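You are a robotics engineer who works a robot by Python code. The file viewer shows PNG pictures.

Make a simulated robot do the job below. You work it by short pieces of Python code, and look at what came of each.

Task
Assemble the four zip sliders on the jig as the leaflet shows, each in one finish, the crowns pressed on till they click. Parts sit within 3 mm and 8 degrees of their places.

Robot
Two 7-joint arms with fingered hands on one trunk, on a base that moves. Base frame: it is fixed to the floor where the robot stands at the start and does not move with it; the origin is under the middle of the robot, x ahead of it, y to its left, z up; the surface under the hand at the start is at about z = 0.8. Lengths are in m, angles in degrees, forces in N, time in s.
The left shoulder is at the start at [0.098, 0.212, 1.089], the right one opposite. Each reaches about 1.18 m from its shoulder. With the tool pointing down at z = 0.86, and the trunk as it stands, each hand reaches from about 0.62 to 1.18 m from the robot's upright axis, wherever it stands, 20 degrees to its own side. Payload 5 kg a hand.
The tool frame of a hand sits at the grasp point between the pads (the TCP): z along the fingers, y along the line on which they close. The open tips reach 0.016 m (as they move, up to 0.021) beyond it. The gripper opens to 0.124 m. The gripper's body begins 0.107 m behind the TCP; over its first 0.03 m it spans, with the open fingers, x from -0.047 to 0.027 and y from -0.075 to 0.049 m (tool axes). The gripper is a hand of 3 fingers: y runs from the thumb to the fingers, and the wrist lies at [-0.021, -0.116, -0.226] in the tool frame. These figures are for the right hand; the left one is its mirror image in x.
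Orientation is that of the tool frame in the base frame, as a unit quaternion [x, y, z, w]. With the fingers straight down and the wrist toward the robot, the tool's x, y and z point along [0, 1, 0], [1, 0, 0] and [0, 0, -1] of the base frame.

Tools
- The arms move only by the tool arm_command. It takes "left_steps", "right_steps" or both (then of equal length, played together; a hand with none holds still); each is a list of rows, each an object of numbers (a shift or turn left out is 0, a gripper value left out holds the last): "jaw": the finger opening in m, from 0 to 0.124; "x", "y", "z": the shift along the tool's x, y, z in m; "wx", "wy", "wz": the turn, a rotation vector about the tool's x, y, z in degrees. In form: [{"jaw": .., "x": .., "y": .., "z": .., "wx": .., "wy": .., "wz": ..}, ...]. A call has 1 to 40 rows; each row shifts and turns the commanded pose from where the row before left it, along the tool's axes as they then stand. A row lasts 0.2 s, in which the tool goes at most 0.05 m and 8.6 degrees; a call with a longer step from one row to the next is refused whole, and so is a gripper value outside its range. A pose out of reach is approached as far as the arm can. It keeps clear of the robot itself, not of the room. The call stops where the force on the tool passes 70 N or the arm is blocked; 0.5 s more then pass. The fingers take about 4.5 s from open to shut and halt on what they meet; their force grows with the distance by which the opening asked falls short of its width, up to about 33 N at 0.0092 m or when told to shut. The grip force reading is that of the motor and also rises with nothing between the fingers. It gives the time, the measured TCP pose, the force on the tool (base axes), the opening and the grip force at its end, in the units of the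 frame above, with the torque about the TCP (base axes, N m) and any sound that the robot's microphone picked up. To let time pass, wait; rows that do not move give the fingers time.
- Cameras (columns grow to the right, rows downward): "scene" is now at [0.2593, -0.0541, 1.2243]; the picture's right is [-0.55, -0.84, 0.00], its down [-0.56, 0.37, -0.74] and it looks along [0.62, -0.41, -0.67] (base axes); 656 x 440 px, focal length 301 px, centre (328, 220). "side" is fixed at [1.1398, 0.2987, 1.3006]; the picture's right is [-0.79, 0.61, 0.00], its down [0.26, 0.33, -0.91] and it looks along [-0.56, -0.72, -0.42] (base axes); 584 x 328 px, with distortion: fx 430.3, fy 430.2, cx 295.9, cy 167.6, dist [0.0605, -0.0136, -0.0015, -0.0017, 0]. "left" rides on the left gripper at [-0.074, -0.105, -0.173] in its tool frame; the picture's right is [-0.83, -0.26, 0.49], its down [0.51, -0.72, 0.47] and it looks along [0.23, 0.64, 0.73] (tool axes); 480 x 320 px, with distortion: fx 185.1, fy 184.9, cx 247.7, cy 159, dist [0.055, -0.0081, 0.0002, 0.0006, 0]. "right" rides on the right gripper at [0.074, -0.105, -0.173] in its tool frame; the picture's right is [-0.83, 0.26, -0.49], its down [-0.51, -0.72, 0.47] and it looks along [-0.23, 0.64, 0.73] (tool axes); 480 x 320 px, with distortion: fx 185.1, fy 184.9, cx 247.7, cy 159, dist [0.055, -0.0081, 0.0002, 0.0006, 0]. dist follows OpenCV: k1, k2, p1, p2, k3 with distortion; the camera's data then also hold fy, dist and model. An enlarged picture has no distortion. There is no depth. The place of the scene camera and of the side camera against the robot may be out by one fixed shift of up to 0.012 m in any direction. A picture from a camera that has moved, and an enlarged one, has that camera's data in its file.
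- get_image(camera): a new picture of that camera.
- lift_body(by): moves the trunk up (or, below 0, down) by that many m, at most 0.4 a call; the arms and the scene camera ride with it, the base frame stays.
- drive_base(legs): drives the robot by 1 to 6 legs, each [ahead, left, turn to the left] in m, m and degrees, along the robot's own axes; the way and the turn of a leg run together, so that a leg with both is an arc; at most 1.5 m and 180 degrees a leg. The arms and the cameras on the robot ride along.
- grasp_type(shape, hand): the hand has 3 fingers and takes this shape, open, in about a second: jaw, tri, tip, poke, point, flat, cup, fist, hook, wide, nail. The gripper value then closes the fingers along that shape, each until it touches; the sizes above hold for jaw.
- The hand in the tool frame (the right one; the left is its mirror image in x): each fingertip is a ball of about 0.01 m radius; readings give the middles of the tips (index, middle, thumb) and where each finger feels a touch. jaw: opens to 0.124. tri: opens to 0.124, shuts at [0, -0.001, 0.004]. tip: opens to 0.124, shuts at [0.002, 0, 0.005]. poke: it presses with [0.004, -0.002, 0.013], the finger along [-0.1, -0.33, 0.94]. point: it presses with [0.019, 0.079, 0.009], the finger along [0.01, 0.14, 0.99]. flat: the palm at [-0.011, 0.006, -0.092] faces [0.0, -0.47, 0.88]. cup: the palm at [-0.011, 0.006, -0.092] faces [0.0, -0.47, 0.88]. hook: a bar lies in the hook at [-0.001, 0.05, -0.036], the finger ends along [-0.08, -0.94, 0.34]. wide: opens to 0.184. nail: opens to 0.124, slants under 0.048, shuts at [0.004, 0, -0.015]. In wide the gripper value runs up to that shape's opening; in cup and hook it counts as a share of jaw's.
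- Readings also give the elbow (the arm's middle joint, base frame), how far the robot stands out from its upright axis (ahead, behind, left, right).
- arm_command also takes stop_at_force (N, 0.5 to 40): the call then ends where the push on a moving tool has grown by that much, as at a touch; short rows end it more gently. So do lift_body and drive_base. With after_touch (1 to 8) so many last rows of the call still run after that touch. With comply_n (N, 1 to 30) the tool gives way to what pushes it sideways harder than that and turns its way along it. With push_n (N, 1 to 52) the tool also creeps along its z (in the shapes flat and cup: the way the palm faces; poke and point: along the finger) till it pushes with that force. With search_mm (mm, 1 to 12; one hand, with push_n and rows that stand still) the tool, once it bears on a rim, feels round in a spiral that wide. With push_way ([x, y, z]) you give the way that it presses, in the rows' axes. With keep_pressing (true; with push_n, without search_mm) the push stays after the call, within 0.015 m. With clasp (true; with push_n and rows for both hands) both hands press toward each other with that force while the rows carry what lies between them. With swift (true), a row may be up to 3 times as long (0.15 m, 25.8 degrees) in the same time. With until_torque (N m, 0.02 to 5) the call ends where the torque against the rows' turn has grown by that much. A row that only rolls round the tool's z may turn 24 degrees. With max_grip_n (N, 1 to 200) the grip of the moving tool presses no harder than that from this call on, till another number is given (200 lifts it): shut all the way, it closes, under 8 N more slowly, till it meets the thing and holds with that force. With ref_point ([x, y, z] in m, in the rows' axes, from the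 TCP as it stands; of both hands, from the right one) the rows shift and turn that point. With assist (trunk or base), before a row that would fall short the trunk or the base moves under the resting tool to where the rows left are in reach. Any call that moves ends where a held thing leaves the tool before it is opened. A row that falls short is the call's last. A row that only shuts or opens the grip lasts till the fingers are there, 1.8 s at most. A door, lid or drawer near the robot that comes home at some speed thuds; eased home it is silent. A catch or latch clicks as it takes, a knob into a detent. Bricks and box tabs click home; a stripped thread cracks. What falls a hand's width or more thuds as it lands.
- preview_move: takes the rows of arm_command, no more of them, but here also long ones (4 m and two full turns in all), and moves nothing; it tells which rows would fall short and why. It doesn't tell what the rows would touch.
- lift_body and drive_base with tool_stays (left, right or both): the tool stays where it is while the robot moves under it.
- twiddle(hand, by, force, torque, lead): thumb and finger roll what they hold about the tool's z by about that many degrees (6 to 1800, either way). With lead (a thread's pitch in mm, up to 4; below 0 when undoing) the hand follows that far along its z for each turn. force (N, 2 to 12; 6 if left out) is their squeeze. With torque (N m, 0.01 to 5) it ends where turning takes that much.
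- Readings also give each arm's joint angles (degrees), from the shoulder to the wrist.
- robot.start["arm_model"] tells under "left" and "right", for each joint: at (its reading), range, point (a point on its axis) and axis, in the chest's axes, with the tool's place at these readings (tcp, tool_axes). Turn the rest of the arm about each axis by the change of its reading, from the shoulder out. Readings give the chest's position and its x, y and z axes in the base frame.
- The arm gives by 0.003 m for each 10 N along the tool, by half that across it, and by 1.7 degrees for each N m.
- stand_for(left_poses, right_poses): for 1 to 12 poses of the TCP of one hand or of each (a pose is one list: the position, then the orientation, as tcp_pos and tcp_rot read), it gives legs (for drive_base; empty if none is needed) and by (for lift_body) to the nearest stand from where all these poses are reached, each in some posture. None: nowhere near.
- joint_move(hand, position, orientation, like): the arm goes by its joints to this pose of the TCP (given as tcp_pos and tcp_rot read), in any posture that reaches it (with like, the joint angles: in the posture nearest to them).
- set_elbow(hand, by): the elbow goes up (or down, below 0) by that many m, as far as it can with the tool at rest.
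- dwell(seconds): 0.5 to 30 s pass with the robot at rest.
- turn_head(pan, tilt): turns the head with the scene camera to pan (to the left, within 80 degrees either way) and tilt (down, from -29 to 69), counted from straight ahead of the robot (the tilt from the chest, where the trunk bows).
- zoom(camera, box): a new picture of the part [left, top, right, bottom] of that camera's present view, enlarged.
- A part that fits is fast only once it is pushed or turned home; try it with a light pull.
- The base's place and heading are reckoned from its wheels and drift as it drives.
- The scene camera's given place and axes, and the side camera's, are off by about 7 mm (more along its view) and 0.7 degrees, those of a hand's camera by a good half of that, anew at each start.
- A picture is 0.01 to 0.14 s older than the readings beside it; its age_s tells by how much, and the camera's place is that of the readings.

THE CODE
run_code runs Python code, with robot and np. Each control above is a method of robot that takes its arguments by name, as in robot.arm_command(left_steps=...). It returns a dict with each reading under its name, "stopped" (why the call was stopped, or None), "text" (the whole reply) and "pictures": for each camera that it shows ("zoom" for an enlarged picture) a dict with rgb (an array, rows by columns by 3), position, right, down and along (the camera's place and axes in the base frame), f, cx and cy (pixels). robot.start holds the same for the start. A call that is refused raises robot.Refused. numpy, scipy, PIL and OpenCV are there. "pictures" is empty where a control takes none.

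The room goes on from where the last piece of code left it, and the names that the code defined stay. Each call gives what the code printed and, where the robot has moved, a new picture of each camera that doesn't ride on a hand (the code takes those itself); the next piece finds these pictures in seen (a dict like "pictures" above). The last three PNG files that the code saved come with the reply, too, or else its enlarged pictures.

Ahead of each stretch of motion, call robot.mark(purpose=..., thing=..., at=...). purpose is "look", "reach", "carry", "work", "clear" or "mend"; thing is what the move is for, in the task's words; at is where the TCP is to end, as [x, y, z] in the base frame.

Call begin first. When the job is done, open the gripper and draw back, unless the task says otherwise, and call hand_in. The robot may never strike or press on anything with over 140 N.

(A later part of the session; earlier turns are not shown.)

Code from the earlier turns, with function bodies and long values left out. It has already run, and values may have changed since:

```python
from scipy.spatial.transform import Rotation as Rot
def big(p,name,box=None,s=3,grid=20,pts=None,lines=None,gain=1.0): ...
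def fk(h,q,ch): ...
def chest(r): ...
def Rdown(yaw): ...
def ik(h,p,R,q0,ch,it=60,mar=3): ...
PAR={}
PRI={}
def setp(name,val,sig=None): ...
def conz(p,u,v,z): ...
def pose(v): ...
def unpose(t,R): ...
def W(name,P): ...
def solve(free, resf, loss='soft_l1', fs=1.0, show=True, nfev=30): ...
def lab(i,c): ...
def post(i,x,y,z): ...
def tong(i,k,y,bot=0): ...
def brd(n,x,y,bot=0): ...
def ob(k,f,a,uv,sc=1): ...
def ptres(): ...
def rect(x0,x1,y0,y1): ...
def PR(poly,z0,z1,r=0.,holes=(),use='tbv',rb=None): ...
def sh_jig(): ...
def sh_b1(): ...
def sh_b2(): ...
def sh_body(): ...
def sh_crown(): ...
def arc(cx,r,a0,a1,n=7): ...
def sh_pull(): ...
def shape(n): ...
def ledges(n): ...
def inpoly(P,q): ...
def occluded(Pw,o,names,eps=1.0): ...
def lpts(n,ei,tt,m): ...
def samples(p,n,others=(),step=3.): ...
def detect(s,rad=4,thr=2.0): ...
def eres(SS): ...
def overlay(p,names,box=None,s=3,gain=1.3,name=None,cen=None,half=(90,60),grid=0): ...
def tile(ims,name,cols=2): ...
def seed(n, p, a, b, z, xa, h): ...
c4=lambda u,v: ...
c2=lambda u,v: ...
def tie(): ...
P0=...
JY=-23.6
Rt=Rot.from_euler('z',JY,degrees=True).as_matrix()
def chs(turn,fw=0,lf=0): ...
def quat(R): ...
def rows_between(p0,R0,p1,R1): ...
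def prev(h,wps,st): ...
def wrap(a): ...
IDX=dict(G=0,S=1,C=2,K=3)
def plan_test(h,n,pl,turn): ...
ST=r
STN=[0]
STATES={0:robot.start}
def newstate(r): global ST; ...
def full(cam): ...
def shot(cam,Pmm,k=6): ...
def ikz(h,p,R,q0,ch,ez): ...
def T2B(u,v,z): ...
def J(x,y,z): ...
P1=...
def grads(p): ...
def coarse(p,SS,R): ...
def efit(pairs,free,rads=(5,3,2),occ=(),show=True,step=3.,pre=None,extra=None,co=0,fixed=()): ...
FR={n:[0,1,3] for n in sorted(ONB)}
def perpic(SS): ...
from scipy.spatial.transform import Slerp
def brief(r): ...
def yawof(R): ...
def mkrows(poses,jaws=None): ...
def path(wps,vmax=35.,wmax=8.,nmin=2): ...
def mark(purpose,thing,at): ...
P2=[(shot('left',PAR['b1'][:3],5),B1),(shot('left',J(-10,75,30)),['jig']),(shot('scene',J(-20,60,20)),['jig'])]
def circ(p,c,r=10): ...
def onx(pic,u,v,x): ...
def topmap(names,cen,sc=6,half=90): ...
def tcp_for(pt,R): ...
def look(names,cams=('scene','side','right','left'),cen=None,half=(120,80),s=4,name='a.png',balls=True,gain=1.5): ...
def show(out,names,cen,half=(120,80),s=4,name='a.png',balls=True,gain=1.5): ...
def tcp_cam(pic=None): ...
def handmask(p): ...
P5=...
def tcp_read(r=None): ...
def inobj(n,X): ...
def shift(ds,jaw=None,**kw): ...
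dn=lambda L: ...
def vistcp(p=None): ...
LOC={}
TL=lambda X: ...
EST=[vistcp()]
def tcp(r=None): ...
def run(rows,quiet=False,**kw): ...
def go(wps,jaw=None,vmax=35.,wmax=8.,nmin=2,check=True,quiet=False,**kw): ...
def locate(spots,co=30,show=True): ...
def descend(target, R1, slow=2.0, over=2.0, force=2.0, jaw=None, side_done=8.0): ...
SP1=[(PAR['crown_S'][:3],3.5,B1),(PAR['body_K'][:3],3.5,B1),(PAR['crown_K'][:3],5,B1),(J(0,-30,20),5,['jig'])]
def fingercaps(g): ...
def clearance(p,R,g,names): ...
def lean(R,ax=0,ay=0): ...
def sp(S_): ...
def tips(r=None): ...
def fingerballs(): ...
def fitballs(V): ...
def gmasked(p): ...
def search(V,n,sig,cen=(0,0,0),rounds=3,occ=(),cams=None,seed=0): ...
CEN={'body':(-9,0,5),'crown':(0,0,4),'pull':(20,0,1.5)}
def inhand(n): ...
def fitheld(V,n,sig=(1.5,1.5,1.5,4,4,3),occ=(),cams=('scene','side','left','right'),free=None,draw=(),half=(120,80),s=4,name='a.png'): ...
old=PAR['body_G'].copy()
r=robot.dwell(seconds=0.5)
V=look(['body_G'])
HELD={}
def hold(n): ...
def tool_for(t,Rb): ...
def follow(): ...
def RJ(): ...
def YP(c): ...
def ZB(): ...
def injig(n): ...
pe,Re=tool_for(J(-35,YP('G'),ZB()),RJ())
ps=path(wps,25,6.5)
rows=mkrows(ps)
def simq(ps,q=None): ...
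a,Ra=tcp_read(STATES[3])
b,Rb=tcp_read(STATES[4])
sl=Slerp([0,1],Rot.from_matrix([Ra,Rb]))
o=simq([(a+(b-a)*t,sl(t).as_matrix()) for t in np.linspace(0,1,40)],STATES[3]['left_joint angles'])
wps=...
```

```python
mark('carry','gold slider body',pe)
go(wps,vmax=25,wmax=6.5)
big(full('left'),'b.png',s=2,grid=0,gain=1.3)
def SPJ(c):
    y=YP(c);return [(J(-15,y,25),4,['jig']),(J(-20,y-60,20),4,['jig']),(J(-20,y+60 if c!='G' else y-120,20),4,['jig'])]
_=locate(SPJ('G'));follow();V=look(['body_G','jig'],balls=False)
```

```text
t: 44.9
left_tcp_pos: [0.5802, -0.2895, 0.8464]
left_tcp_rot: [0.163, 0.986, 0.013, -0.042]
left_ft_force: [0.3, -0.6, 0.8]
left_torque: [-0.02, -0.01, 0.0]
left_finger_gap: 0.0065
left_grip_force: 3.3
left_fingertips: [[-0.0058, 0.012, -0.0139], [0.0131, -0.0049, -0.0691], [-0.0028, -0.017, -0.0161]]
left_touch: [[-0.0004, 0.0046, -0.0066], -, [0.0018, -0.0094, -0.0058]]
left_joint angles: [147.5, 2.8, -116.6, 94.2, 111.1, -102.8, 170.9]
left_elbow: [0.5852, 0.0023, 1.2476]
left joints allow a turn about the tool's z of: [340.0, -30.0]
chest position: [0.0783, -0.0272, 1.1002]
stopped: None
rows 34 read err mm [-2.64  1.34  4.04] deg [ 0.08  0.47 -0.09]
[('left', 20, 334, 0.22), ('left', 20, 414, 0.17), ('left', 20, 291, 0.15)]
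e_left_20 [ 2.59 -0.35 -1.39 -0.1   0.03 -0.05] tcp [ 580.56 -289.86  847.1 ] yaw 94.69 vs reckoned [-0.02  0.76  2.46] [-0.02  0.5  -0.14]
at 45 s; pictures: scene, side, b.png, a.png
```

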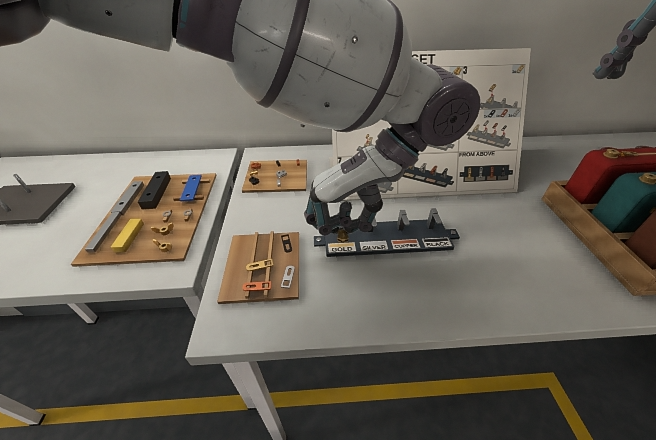

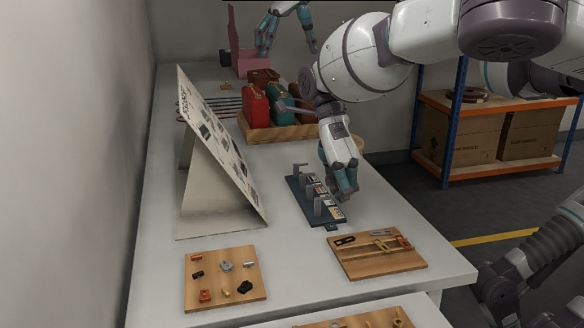

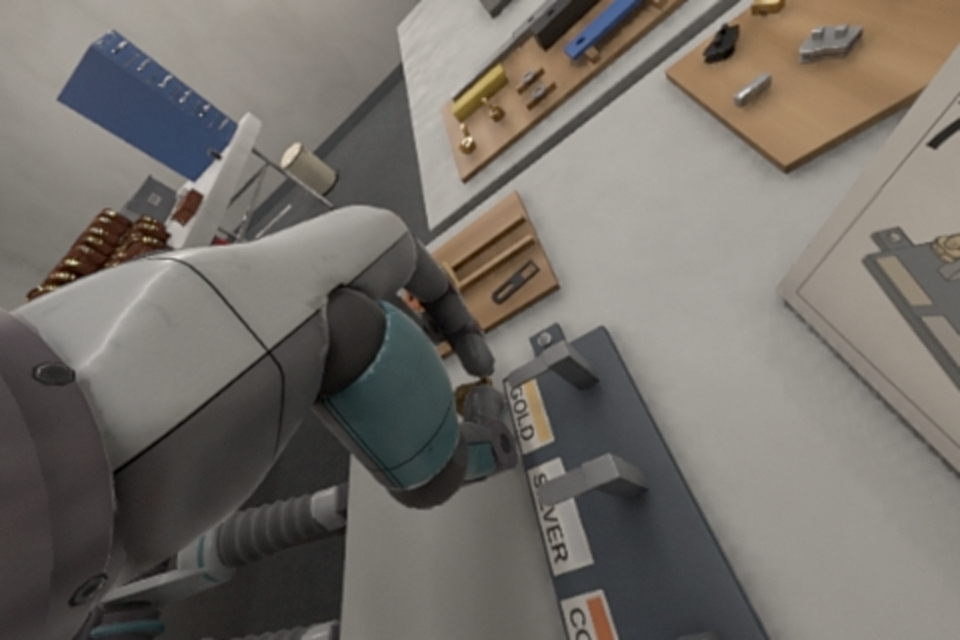

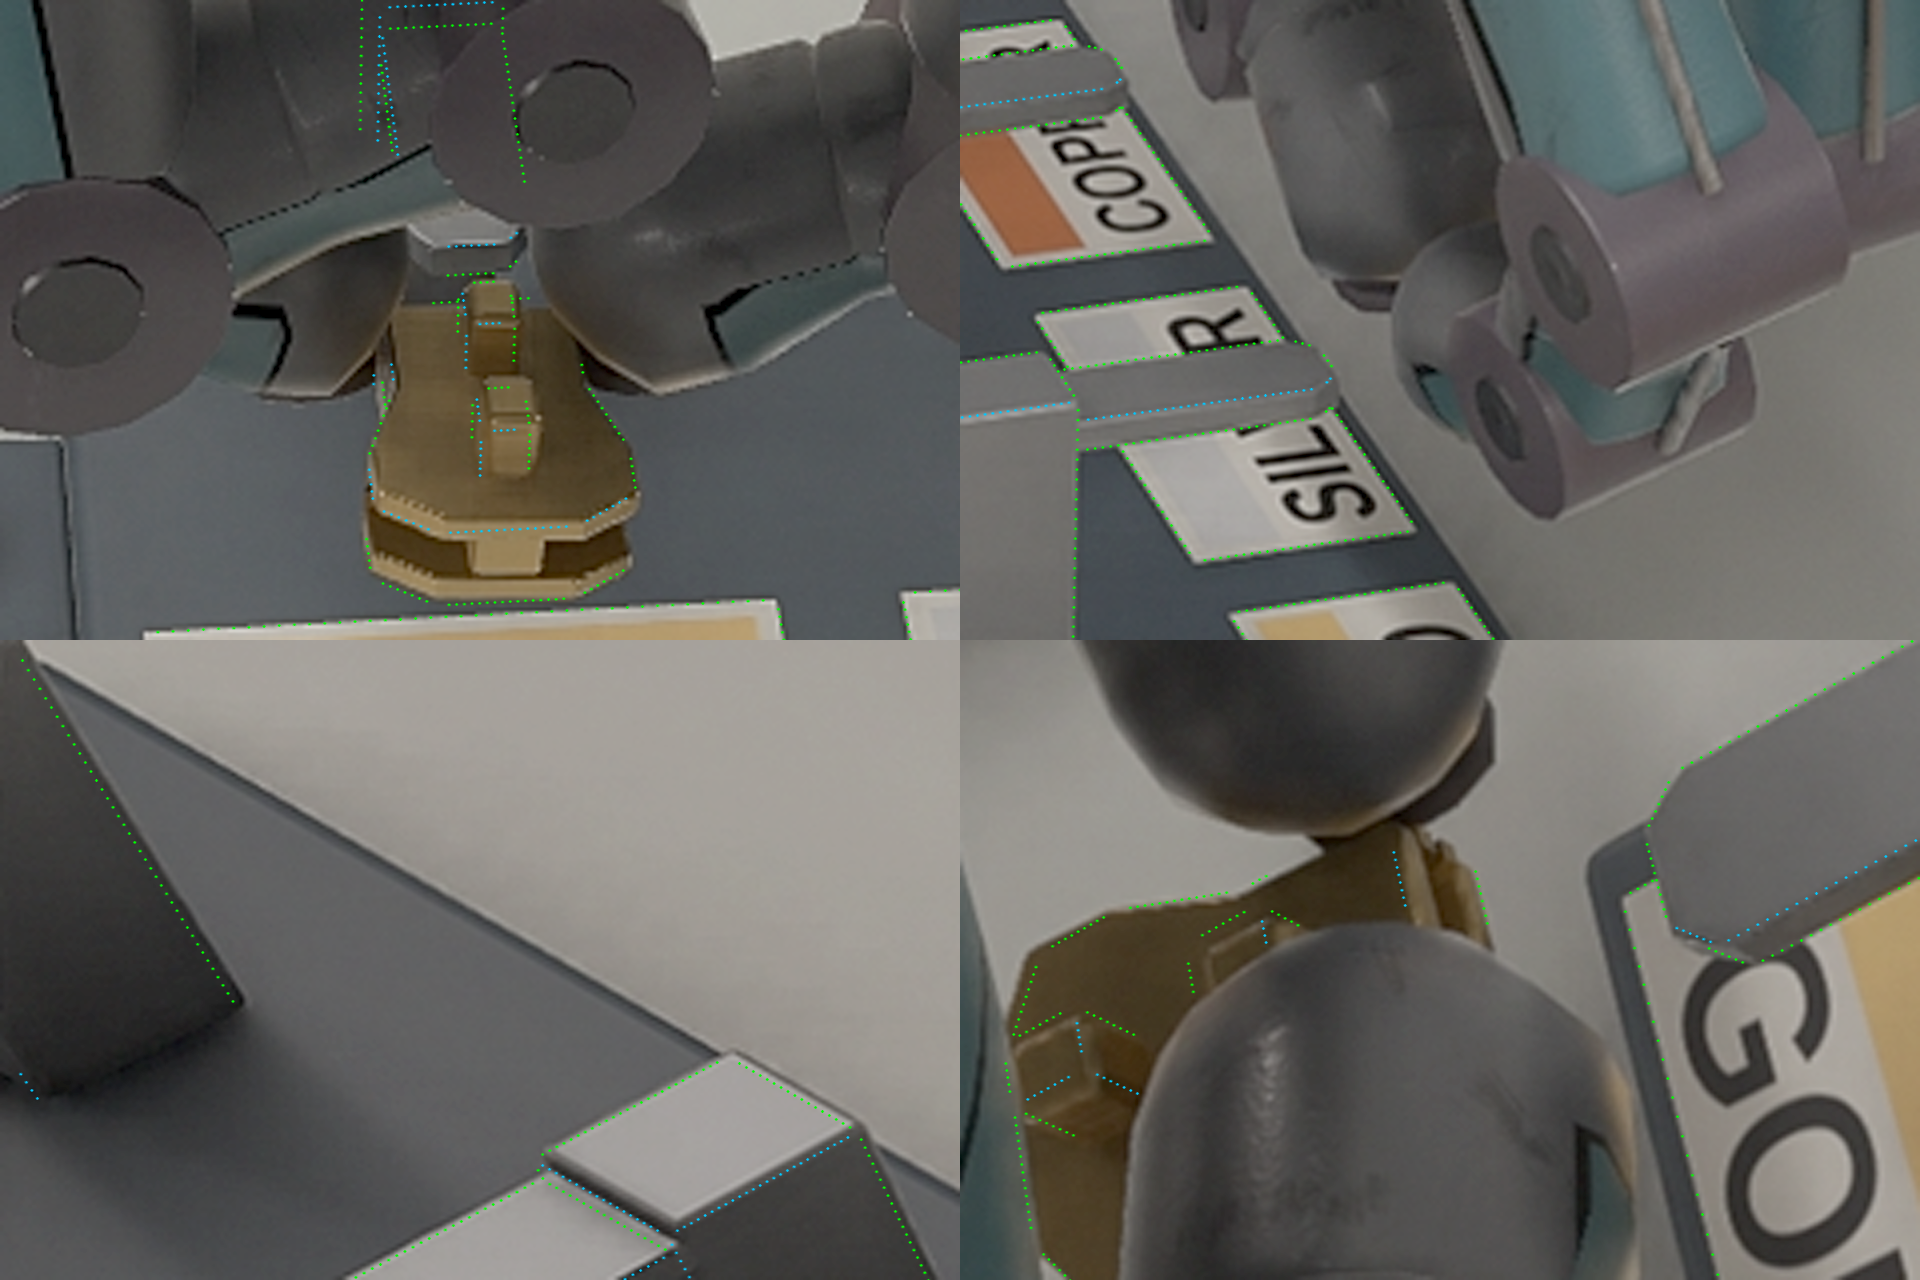

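```python
def fixcam(V,cam,names=('jig',),extra=()):
    k='e_%s_%d'%(cam,STN[0]);setp(k,[0]*6,[.7,.7,.7,.1,.1,.1] if cam!='right' else [1,1,1,.15,.15,.15])
    PP=[(V[cam],list(names))]
    for c in extra:
        q=shot(cam,c);q['balls']=fingerballs();PP.append((q,list(names)))
    SS=efit(PP,{k:None},(3,2,1.5),co=8,show=False,occ=[HELD['n']] if HELD else ());print(k,np.round(PAR[k],2),end=' ');perpic(SS);return PP
PPs=fixcam(V,'scene',extra=[J(-20,-50,20)])
keep=PAR['body_G'].copy()
strip=lambda PP:[(p,[m for m in n if m!='body_G']) for p,n in PP]
PRI['jigs']=(np.r_[60,PAR['jigs'][1:]],np.r_[.01,[1]*11])
FR2={k:v for k,v in FR.items() if k!='body_G'};FR2.update({'e_left_20':None,'e_left_18':None,'e_scene_20':None})
ex=[(handmask(shot('left',PAR['pull_K'][:3],5)),['b2','pull_K']),(handmask(shot('left',W('b1',[-30,0,0]),4)),['b1','body_S','body_K','crown_S'])]
SS=efit(strip(P0+P1+P2[:2]+P5)+LOC[18]+LOC[20]+ex+PPs,FR2,(3,2),pre=tie,step=5,show=False);perpic(SS)
for k in('jig','jigs','b1','b2','bodys','crowns','pulls','cam_left','cam_scene','e_left_20','e_left_18','e_left_5','e_left_1'):print(k,np.round(PAR[k],2))
EST[0]=vistcp();follow()
fitheld(V,'body_G',(1,1,1,3,3,2),cams=('scene','left'),name=None);print(injig('body_G'))
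show({k:V[k] for k in('scene','left')},['body_G','jig'],W('body_G',[-6,0,5]),(95,70),5,balls=False)
```

```text
e_scene_20 [ 0.16 -0.04  0.16  0.01  0.02 -0.01] [('scene', 20, 339, 0.11), ('scene', 20, 755, 0.13)]
[('scene', 0, 468, 0.26), ('side', 0, 522, 0.25), ('side', 0, 429, 0.36), ('left', 0, 384, 0.38), ('left', 0, 313, 0.48), ('right', 0, 490, 0.2), ('scene', 0, 887, 0.2), ('side', 0, 644, 0.17), ('right', 0, 348, 0.19), ('scene', 0, 558, 0.11), ('scene', 0, 576, 0.11), ('side', 0, 416, 0.29), ('right', 0, 365, 0.13), ('right', 0, 394, 0.14), ('right', 0, 388, 0.19), ('scene', 1, 475, 0.26), ('scene', 1, 970, 0.28), ('scene', 1, 571, 0.15), ('scene', 1, 584, 0.14), ('side', 1, 550, 0.21), ('side', 1, 813, 0.17), ('left', 1, 416, 0.26), ('left', 1, 285, 0.32), ('right', 1, 384, 0.09), ('right', 1, 403, 0.24), ('left', 3, 421, 0.27), ('left', 3, 268, 0.33), ('left', 5, 136, 0.2), ('left', 5, 212, 0.32), ('left', 5, 102, 0.35), ('left', 5, 94, 0.54), ('left', 5, 352, 0.24), ('left', 18, 183, 0.33), ('left', 18, 242, 0.28), ('left', 18, 121, 0.26), ('left', 20, 208, 0.17), ('left', 20, 286, 0.13), ('left', 20, 212, 0.14), ('left', 20, 329, 0.24), ('left', 20, 312, 0.34), ('scene', 20, 247, 0.11), ('scene', 20, 506, 0.12)]
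jig [ 579.95 -391.17  811.35  -23.51    0.      0.  ]
jigs [ 60.     9.82  13.84  42.36  40.23   3.12  24.9    9.43   2.22 -47.13 -25.06  50.08]
b1 [ 876.32 -270.82  809.05  -25.23    0.      0.  ]
b2 [ 617.22 -151.08  808.91  -23.36    0.      0.  ]
bodys [ 7.01  9.05 16.1   9.52 20.96  9.48 23.95  5.    7.68  1.8   6.53 17.51  4.76  3.81  6.  ]
crowns [19.81  6.95  8.36]
pulls [46.01 14.97  2.89  2.72 14.29 10.26 23.18 40.45  5.88]
cam_left [-0.52  1.78 -5.17  0.43  0.53  0.64]
cam_scene [-1.97 -0.31 -3.84 -0.3   0.38  1.08]
e_left_20 [ 0.76 -0.1  -1.21 -0.03 -0.02 -0.03]
e_left_18 [ 0.28  0.82 -0.39  0.03 -0.23 -0.01]
e_left_5 [-0.24 -1.03  0.31 -0.05 -0.09  0.01]
e_left_1 [-0.45  0.71  0.4  -0.06 -0.04  0.04]
n 314 median|r| 0.30
  body_G [ 583.61 -293.28  847.62  -22.83    4.24    6.01] +- [0.05 0.08 0.09 0.28 0.33 0.32]
[('scene', 20, 178, 0.38), ('left', 20, 136, 0.42)]
score 812 in tool [-5.75 -2.07 -0.77] balls [[-0.2, 15.0, 12.2], [-1.3, -13.0, 16.7]]
[-35.6882   1.2296  36.2681   0.6831   4.2402   6.0122]
at 45 s; pictures: a.png
```

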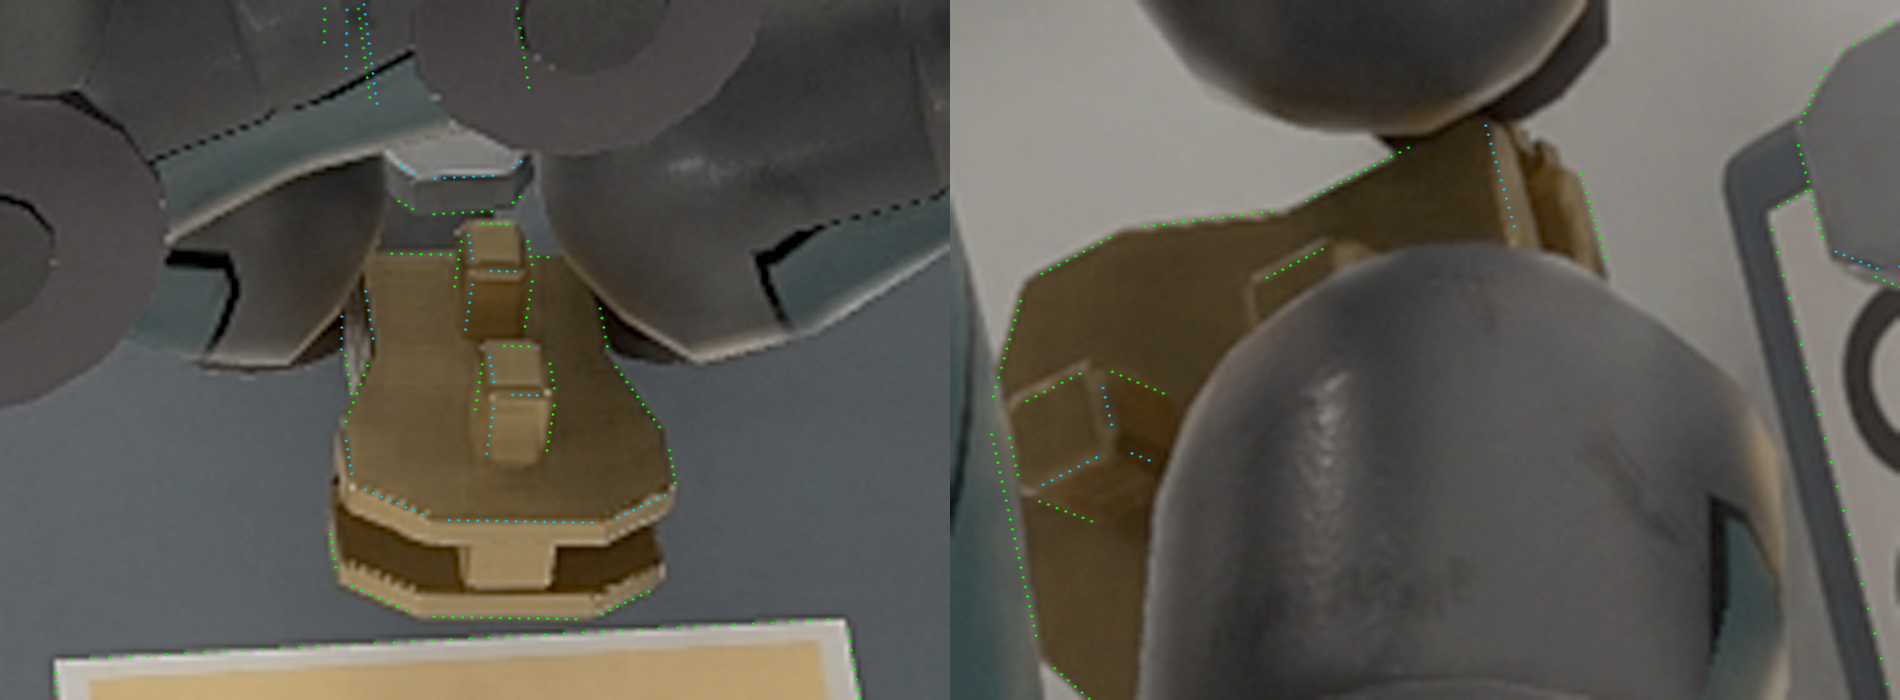

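```python
def measure(n,sig=(.7,.7,.7,2,2,1.5),cams=('scene','left'),occ=(),draw=('jig',),cen=None,half=(95,70),s=5,spots=None,free=None):
    global V
    locate(spots or SPJ(n[-1]));follow();c=W(n,CEN[n.split('_')[0]]);V={}
    for k in cams:
        V[k]=shot(k,c);V[k]['balls']=fingerballs()
        if k=='left':handmask(V[k])
        else: fixcam(V,k,extra=[J(-20,-50 if n[-1] in 'GS' else 50,20)] if k=='scene' else [])
    fitheld(V,n,sig,occ=['jig']+list(occ),cams=cams,name=None,free=free);hold(n)
    print('IN JIG',np.round(injig(n),2),'inhand rot',np.round(Rot.from_matrix(HELD['R']).as_euler('ZYX',degrees=True),1))
    show(V,[n]+list(draw)+list(occ),W(n,cen) if cen is not None else c,half,s,balls=False)
hold('body_G');print(ZB(),np.round(Rot.from_matrix(HELD['R']).as_euler('ZYX',degrees=True),1))
pe,Re=tool_for(J(-27.5,YP('G'),ZB()),RJ())
mark('carry','gold slider body',pe)
go([(pe,Re)],vmax=5,wmax=4)
measure('body_G')
```

```text
34.832952317346006 [-176.     0.8 -174.5]
t: 46.1
left_tcp_pos: [0.5878, -0.2935, 0.8438]
left_tcp_rot: [0.171, 0.984, -0.043, -0.018]
left_ft_force: [0.1, -0.3, -0.1]
left_torque: [-0.01, 0.01, -0.02]
left_finger_gap: 0.0065
left_grip_force: 3.0
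left_fingertips: [[-0.0058, 0.012, -0.0139], [0.0132, -0.0037, -0.0649], [-0.0042, -0.0168, -0.0157]]
left_touch: [[0.0002, 0.0051, -0.0058], -, [0.0012, -0.0091, -0.005]]
left_joint angles: [149.3, 5.4, -117.3, 98.0, 108.6, -95.5, 172.4]
left_elbow: [0.5887, 0.024, 1.2616]
left joints allow a turn about the tool's z of: [150.0, -30.0]
chest position: [0.0788, -0.0275, 1.1002]
stopped: None
rows 4 read err mm [ 0.11 -0.78 -0.99] deg [ 0.08 -0.   -0.18]
[('left', 21, 256, 0.18), ('left', 21, 368, 0.16), ('left', 21, 321, 0.15)]
e_left_21 [ 0.38  1.07  0.26  0.04 -0.16  0.05] tcp [ 586.77 -293.47  844.58] yaw 93.96 vs reckoned [ 0.9   0.4  -0.77] [ 0.13 -0.16 -0.13]
e_scene_21 [ 0.06 -0.1   0.08  0.02  0.01  0.  ] [('scene', 21, 369, 0.11), ('scene', 21, 815, 0.14)]
n 256 median|r| 0.20
  body_G [ 591.29 -297.41  845.73  -22.55   -0.33   -1.9 ] +- [0.09 0.09 0.1  0.28 0.4  0.36]
[('scene', 21, 171, 0.37), ('left', 21, 85, 0.24)]
score 641 in tool [-5.56 -2.28 -1.05] balls [[0.1, 15.1, 12.1], [-0.7, -13.4, 15.5]]
IN JIG [-27.01   0.51  34.38   0.96  -0.33  -1.9 ] inhand rot [-177.1    1.1 -176.6]
at 46 s; pictures: scene, side, a.png
```

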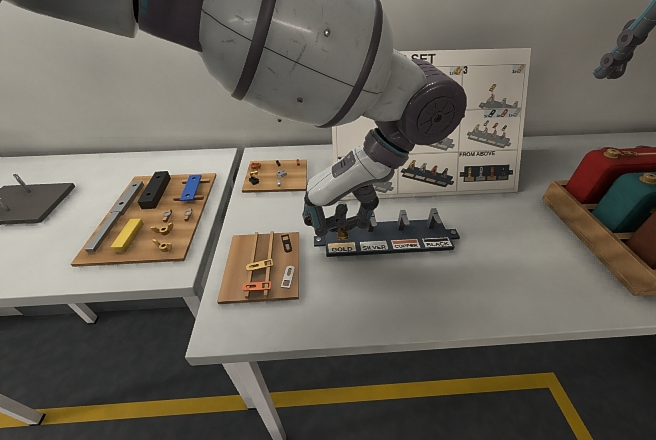

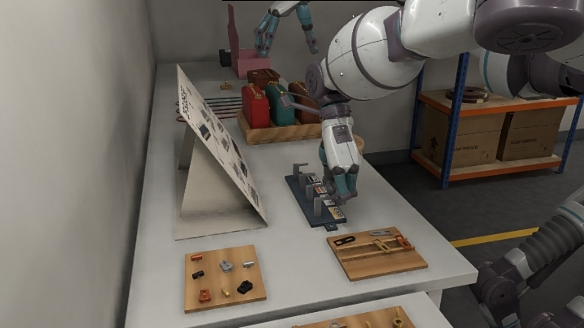

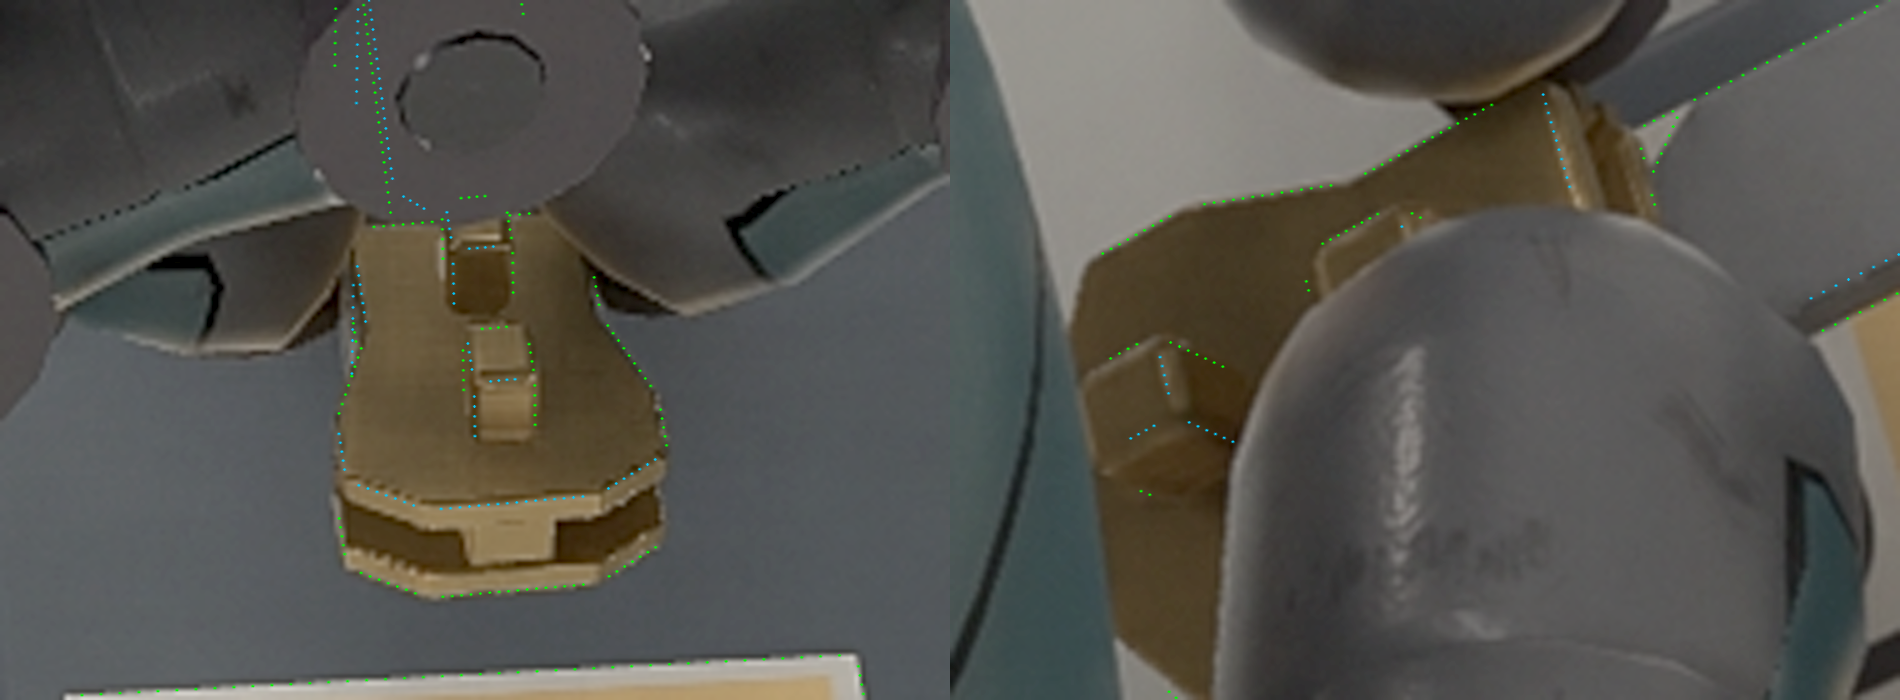

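```python
pe,Re=tool_for(J(-25.8,YP('G'),ZB()),RJ()@Rot.from_euler('x',-.5,degrees=True).as_matrix())
mark('carry','gold slider body',pe)
go([(pe,Re)],vmax=5,wmax=4,quiet=True)
measure('body_G',(.4,.4,.4,1.5,1.5,1))
```

```text
rows 2 read err mm [-0.94 -0.76  0.71] deg [-0.14  0.23  0.19]
[('left', 22, 272, 0.16), ('left', 22, 353, 0.13), ('left', 22, 309, 0.11)]
e_left_22 [ 0.11  0.54 -0.73  0.04 -0.   -0.02] tcp [ 586.96 -294.39  845.17] yaw 93.21 vs reckoned [-0.78 -0.07  0.06] [-0.09  0.23  0.17]
e_scene_22 [ 0.08 -0.08  0.15  0.01  0.02  0.01] [('scene', 22, 374, 0.12), ('scene', 22, 806, 0.14)]
n 264 median|r| 0.23
  body_G [ 591.59 -298.21  846.02  -22.48    0.63   -0.25] +- [0.09 0.09 0.1  0.29 0.4  0.36]
[('scene', 22, 179, 0.36), ('left', 22, 85, 0.27)]
score 629 in tool [-5.65 -2.02 -0.86] balls [[0.0, 15.0, 12.1], [-1.2, -13.5, 15.8]]
IN JIG [-26.41  -0.11  34.67   1.03   0.63  -0.25] inhand rot [-178.     0.7 -176.2]
at 47 s; pictures: scene, side, a.png
```

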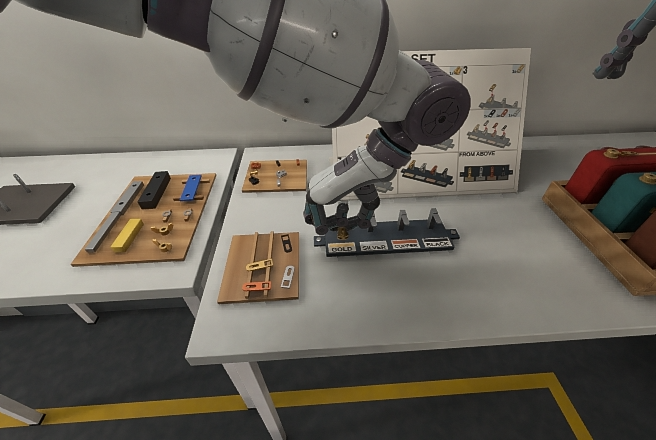

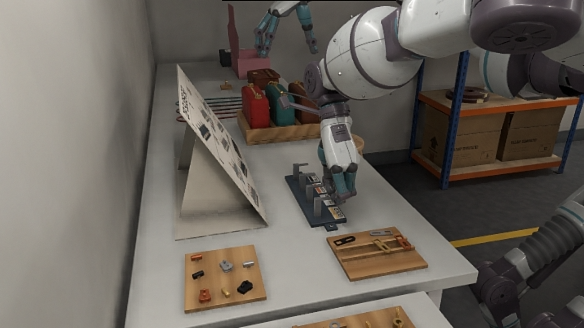

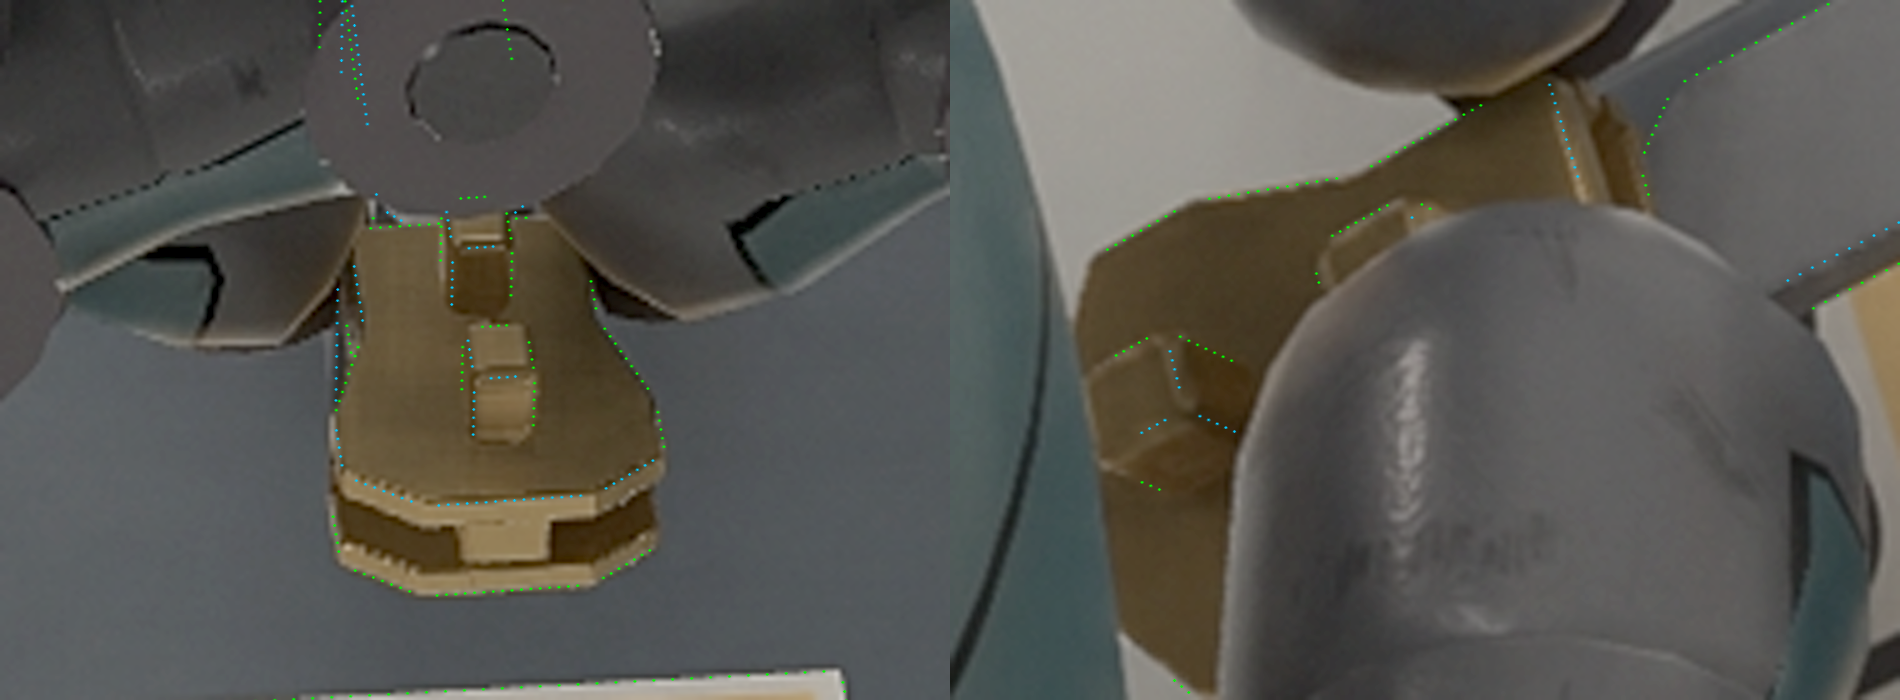

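```python
def jd(*d): return RJ()@np.array(d,float)
mark('work','gold slider body',tcp()[0]+jd(19.5,0,0))
r=shift([jd(.9,.1,.15),jd(1,0,0),jd(1,0,0),jd(.9,0,0)],stop_at_force=2)
measure('body_G',(.9,.4,.4,1.5,1.5,1))
```

```text
t: 48.0
left_tcp_pos: [0.592, -0.2953, 0.8441]
left_tcp_rot: [0.177, 0.984, -0.031, -0.019]
left_ft_force: [0.5, 0.6, -0.2]
left_torque: [0.0, 0.02, -0.01]
left_finger_gap: 0.0065
left_grip_force: 2.9
left_fingertips: [[-0.0058, 0.012, -0.0139], [0.0132, -0.0037, -0.0649], [-0.0042, -0.0168, -0.0157]]
left_touch: [[-0.0001, 0.0046, -0.0055], -, [0.0, -0.0095, -0.005]]
left_joint angles: [149.1, 4.5, -117.5, 96.6, 108.5, -96.7, 170.9]
left_elbow: [0.588, 0.0197, 1.2597]
left joints allow a turn about the tool's z of: [140.0, -30.0]
chest position: [0.0774, -0.0285, 1.0994]
stopped: None
[('left', 23, 253, 0.2), ('left', 23, 358, 0.14), ('left', 23, 320, 0.13)]
e_left_23 [-0.21  1.08  0.04  0.03  0.02  0.  ] tcp [ 591.05 -295.8   845.1 ] yaw 93.23 vs reckoned [ 0.57  0.02 -0.22] [0.02 0.02 0.01]
e_scene_23 [ 0.   -0.09  0.17  0.01  0.02  0.01] [('scene', 23, 378, 0.11), ('scene', 23, 817, 0.14)]
n 254 median|r| 0.14
  body_G [ 595.43 -299.79  846.16  -23.1     0.58   -0.56] +- [0.1  0.1  0.1  0.29 0.41 0.37]
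[('scene', 23, 173, 0.24), ('left', 23, 81, 0.21)]
score 625 in tool [-5.46 -2.29 -1.05] balls [[-0.0, 15.0, 11.8], [-0.8, -13.4, 15.3]]
IN JIG [-22.26  -0.03  34.81   0.41   0.58  -0.56] inhand rot [-177.3    0.8 -176.5]
at 48 s; pictures: scene, side, a.png
```

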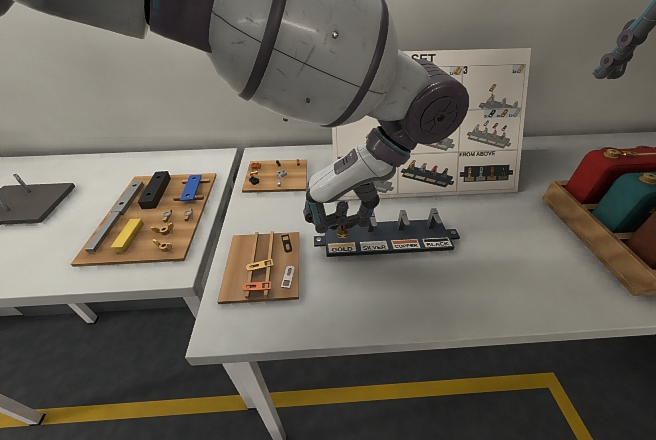

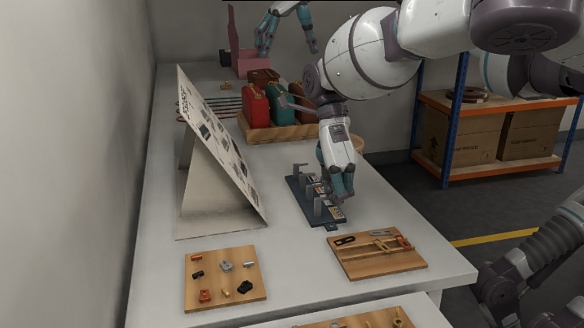

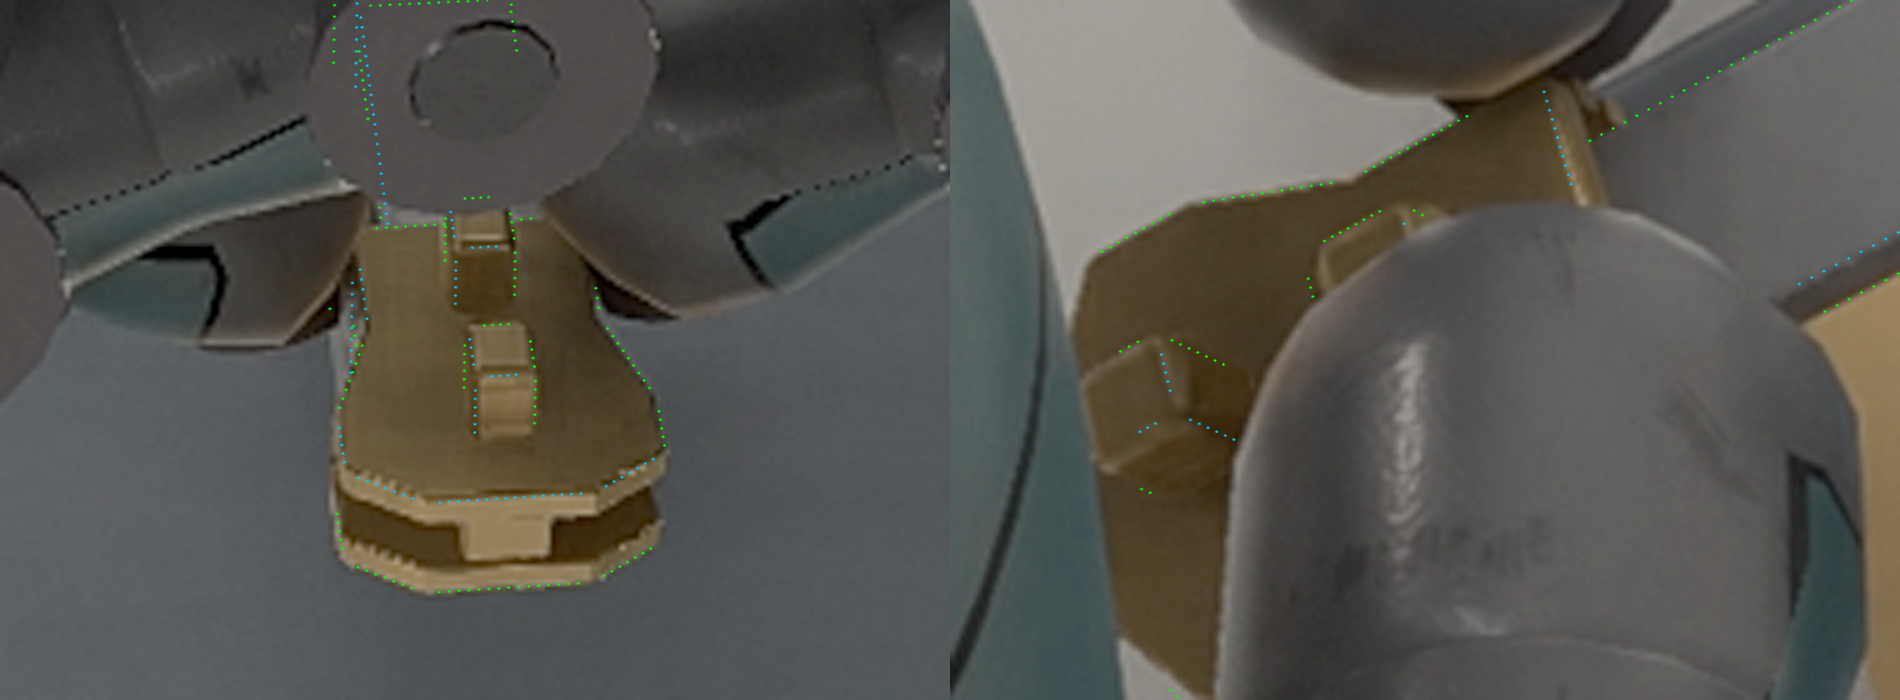

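```python
r=shift([jd(1.6,0,0)]*8+[jd(1,0,0)]*4,stop_at_force=1.3)
measure('body_G',(1.5,.4,.4,1.5,1.5,1))
```

```text
t: 49.5
left_tcp_pos: [0.5964, -0.2965, 0.8455]
left_tcp_rot: [0.177, 0.984, -0.033, -0.018]
left_ft_force: [1.0, -0.1, 0.3]
left_torque: [-0.02, -0.02, 0.01]
left_finger_gap: 0.0057
left_grip_force: 3.0
left_fingertips: [[-0.0058, 0.012, -0.0139], [0.0134, -0.0037, -0.064], [-0.0038, -0.0171, -0.0165]]
left_touch: [[-0.0019, 0.0048, -0.0072], -, [0.0006, -0.0089, -0.0058]]
left_joint angles: [149.0, 4.4, -117.5, 95.8, 108.3, -96.9, 170.4]
left_elbow: [0.5882, 0.0162, 1.26]
left joints allow a turn about the tool's z of: [140.0, -30.0]
chest position: [0.0775, -0.0285, 1.0994]
stopped in row 5 (left hand): the force on the tool changed by as much as was asked; the commanded pose now lies on the row's line, as far along as the tool got
stopped: stopped in row 5 (left hand): the force on the tool changed by as much as was asked; the commanded pose now lies on the row's line, as far along as the tool got
[('left', 24, 212, 0.19), ('left', 24, 343, 0.15), ('left', 24, 321, 0.12)]
e_left_24 [ 1.35  1.6   0.75 -0.02 -0.07  0.02] tcp [ 595.46 -297.92  845.52] yaw 93.23 vs reckoned [1.54 1.52 0.65] [-0.02 -0.07  0.02]
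e_scene_24 [ 0.01 -0.08  0.14  0.01  0.01 -0.  ] [('scene', 24, 400, 0.11), ('scene', 24, 838, 0.15)]
n 246 median|r| 0.20
  body_G [ 599.99 -301.74  846.18  -23.18    0.08   -3.29] +- [0.09 0.1  0.1  0.32 0.41 0.4 ]
[('scene', 24, 168, 0.28), ('left', 24, 78, 0.25)]
score 602 in tool [-5.56 -2.05 -0.66] balls [[0.2, 13.7, 13.2], [-1.1, -14.2, 15.5]]
IN JIG [-17.3   -0.    34.83   0.33   0.08  -3.29] inhand rot [-177.2    1.2 -179.3]
at 49 s; pictures: scene, side, a.png
```

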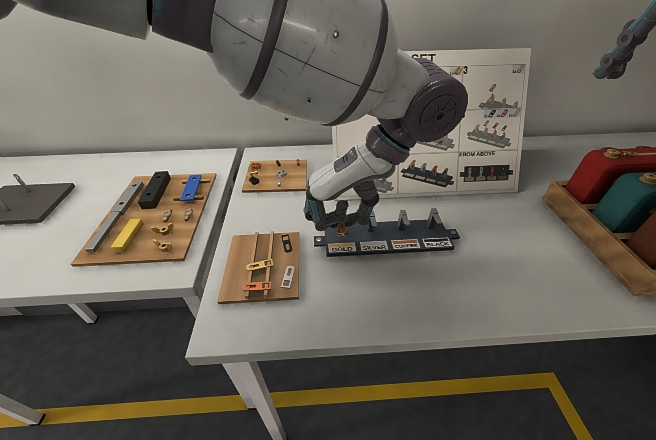

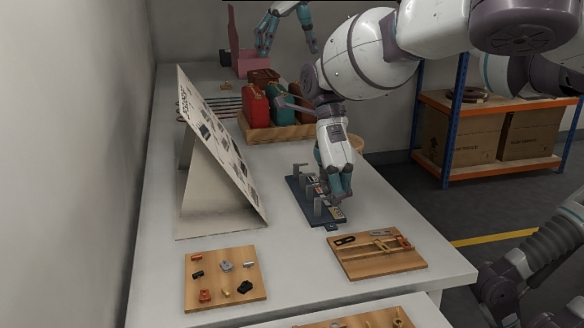

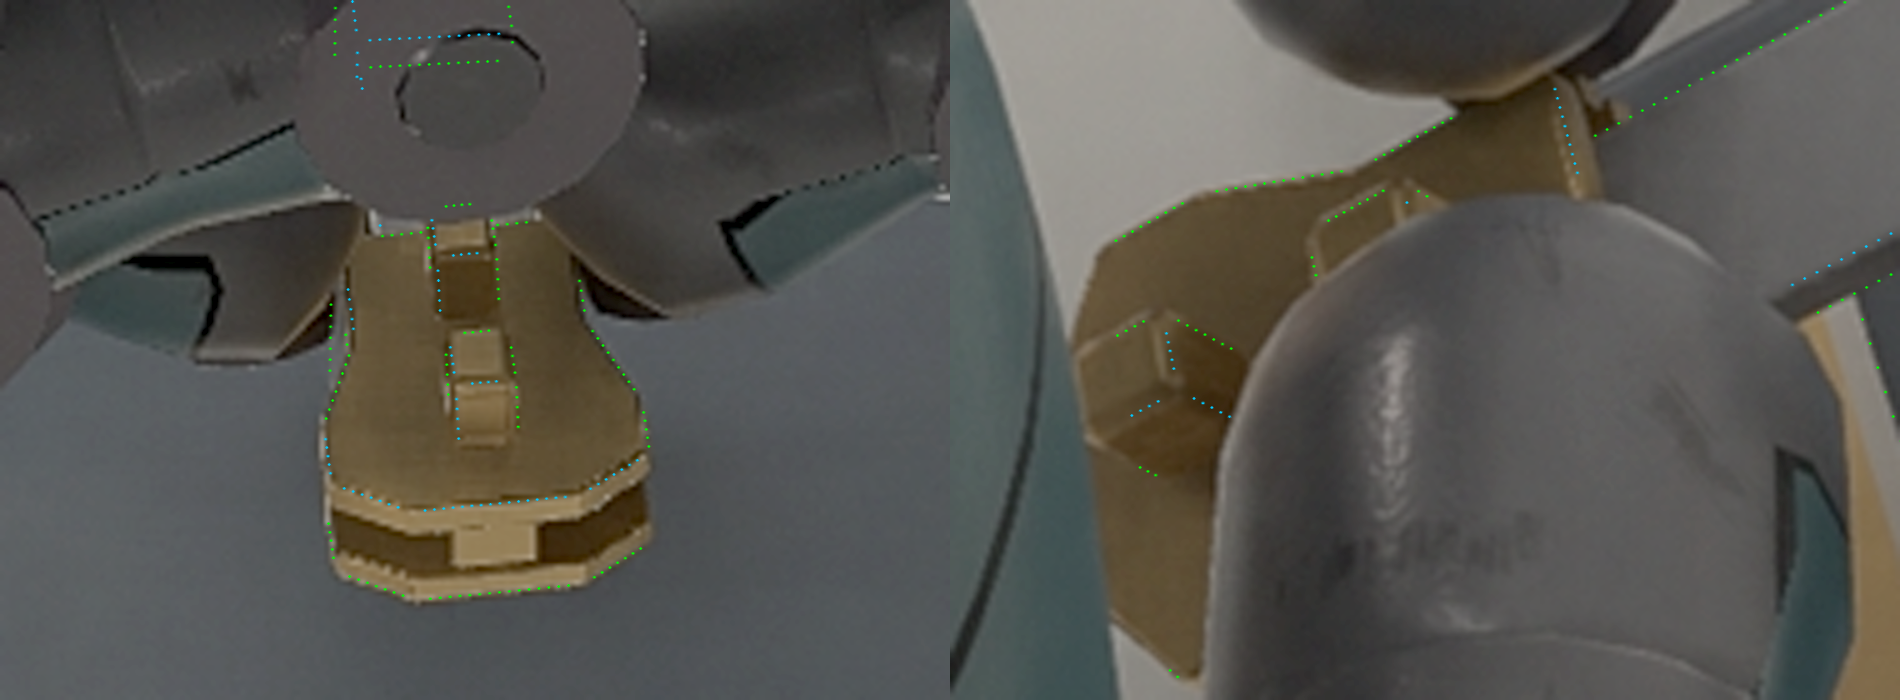

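```python
pe,Re=tool_for(J(-11,YP('G'),ZB()),RJ()@Rot.from_euler('x',-1,degrees=True).as_matrix())
go([(pe,Re)],vmax=2,wmax=4,stop_at_force=2.5)
measure('body_G',(1.5,.4,.4,1.5,1.5,1))
```

```text
t: 51.4
left_tcp_pos: [0.6011, -0.2991, 0.844]
left_tcp_rot: [0.18, 0.984, -0.013, -0.014]
left_ft_force: [0.3, 0.2, 0.8]
left_torque: [-0.03, -0.04, -0.01]
left_finger_gap: 0.0057
left_grip_force: 2.8
left_fingertips: [[-0.0063, 0.0126, -0.0125], [0.0134, -0.0037, -0.064], [-0.0025, -0.0155, -0.0173]]
left_touch: [[-0.0025, 0.005, -0.0074], -, [0.0005, -0.0096, -0.0061]]
left_joint angles: [148.9, 3.0, -118.1, 94.3, 108.1, -98.4, 169.6]
left_elbow: [0.5854, 0.0045, 1.2575]
left joints allow a turn about the tool's z of: [140.0, -30.0]
chest position: [0.0774, -0.0284, 1.0994]
stopped in row 5 (left hand): the force on the tool changed by as much as was asked; the commanded pose now lies on the row's line, as far along as the tool got
stopped: stopped in row 5 (left hand): the force on the tool changed by as much as was asked; the commanded pose now lies on the row's line, as far along as the tool got
rows 5 read err mm [-0.75 -0.81 -0.33] deg [-0.1   0.17 -0.07]
[('left', 25, 209, 0.22), ('left', 25, 344, 0.14), ('left', 25, 326, 0.14)]
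e_left_25 [-0.89  1.03  0.3  -0.05 -0.04 -0.05] tcp [ 599.88 -300.29  845.42] yaw 92.76 vs reckoned [-0.65  0.9   0.16] [-0.05 -0.04 -0.05]
e_scene_25 [ 0.08 -0.    0.15  0.    0.02  0.  ] [('scene', 25, 415, 0.12), ('scene', 25, 849, 0.14)]
n 234 median|r| 0.16
  body_G [ 604.18 -304.27  846.05  -24.14    0.29   -2.91] +- [0.1  0.11 0.11 0.34 0.42 0.39]
[('scene', 25, 161, 0.21), ('left', 25, 73, 0.2)]
score 584 in tool [-5.42 -2.21 -0.69] balls [[-0.3, 14.1, 12.7], [-1.6, -13.8, 15.0]]
IN JIG [-12.45  -0.64  34.7   -0.63   0.29  -2.91] inhand rot [-176.7    0.9  179. ]
at 51 s; pictures: scene, side, a.png
```

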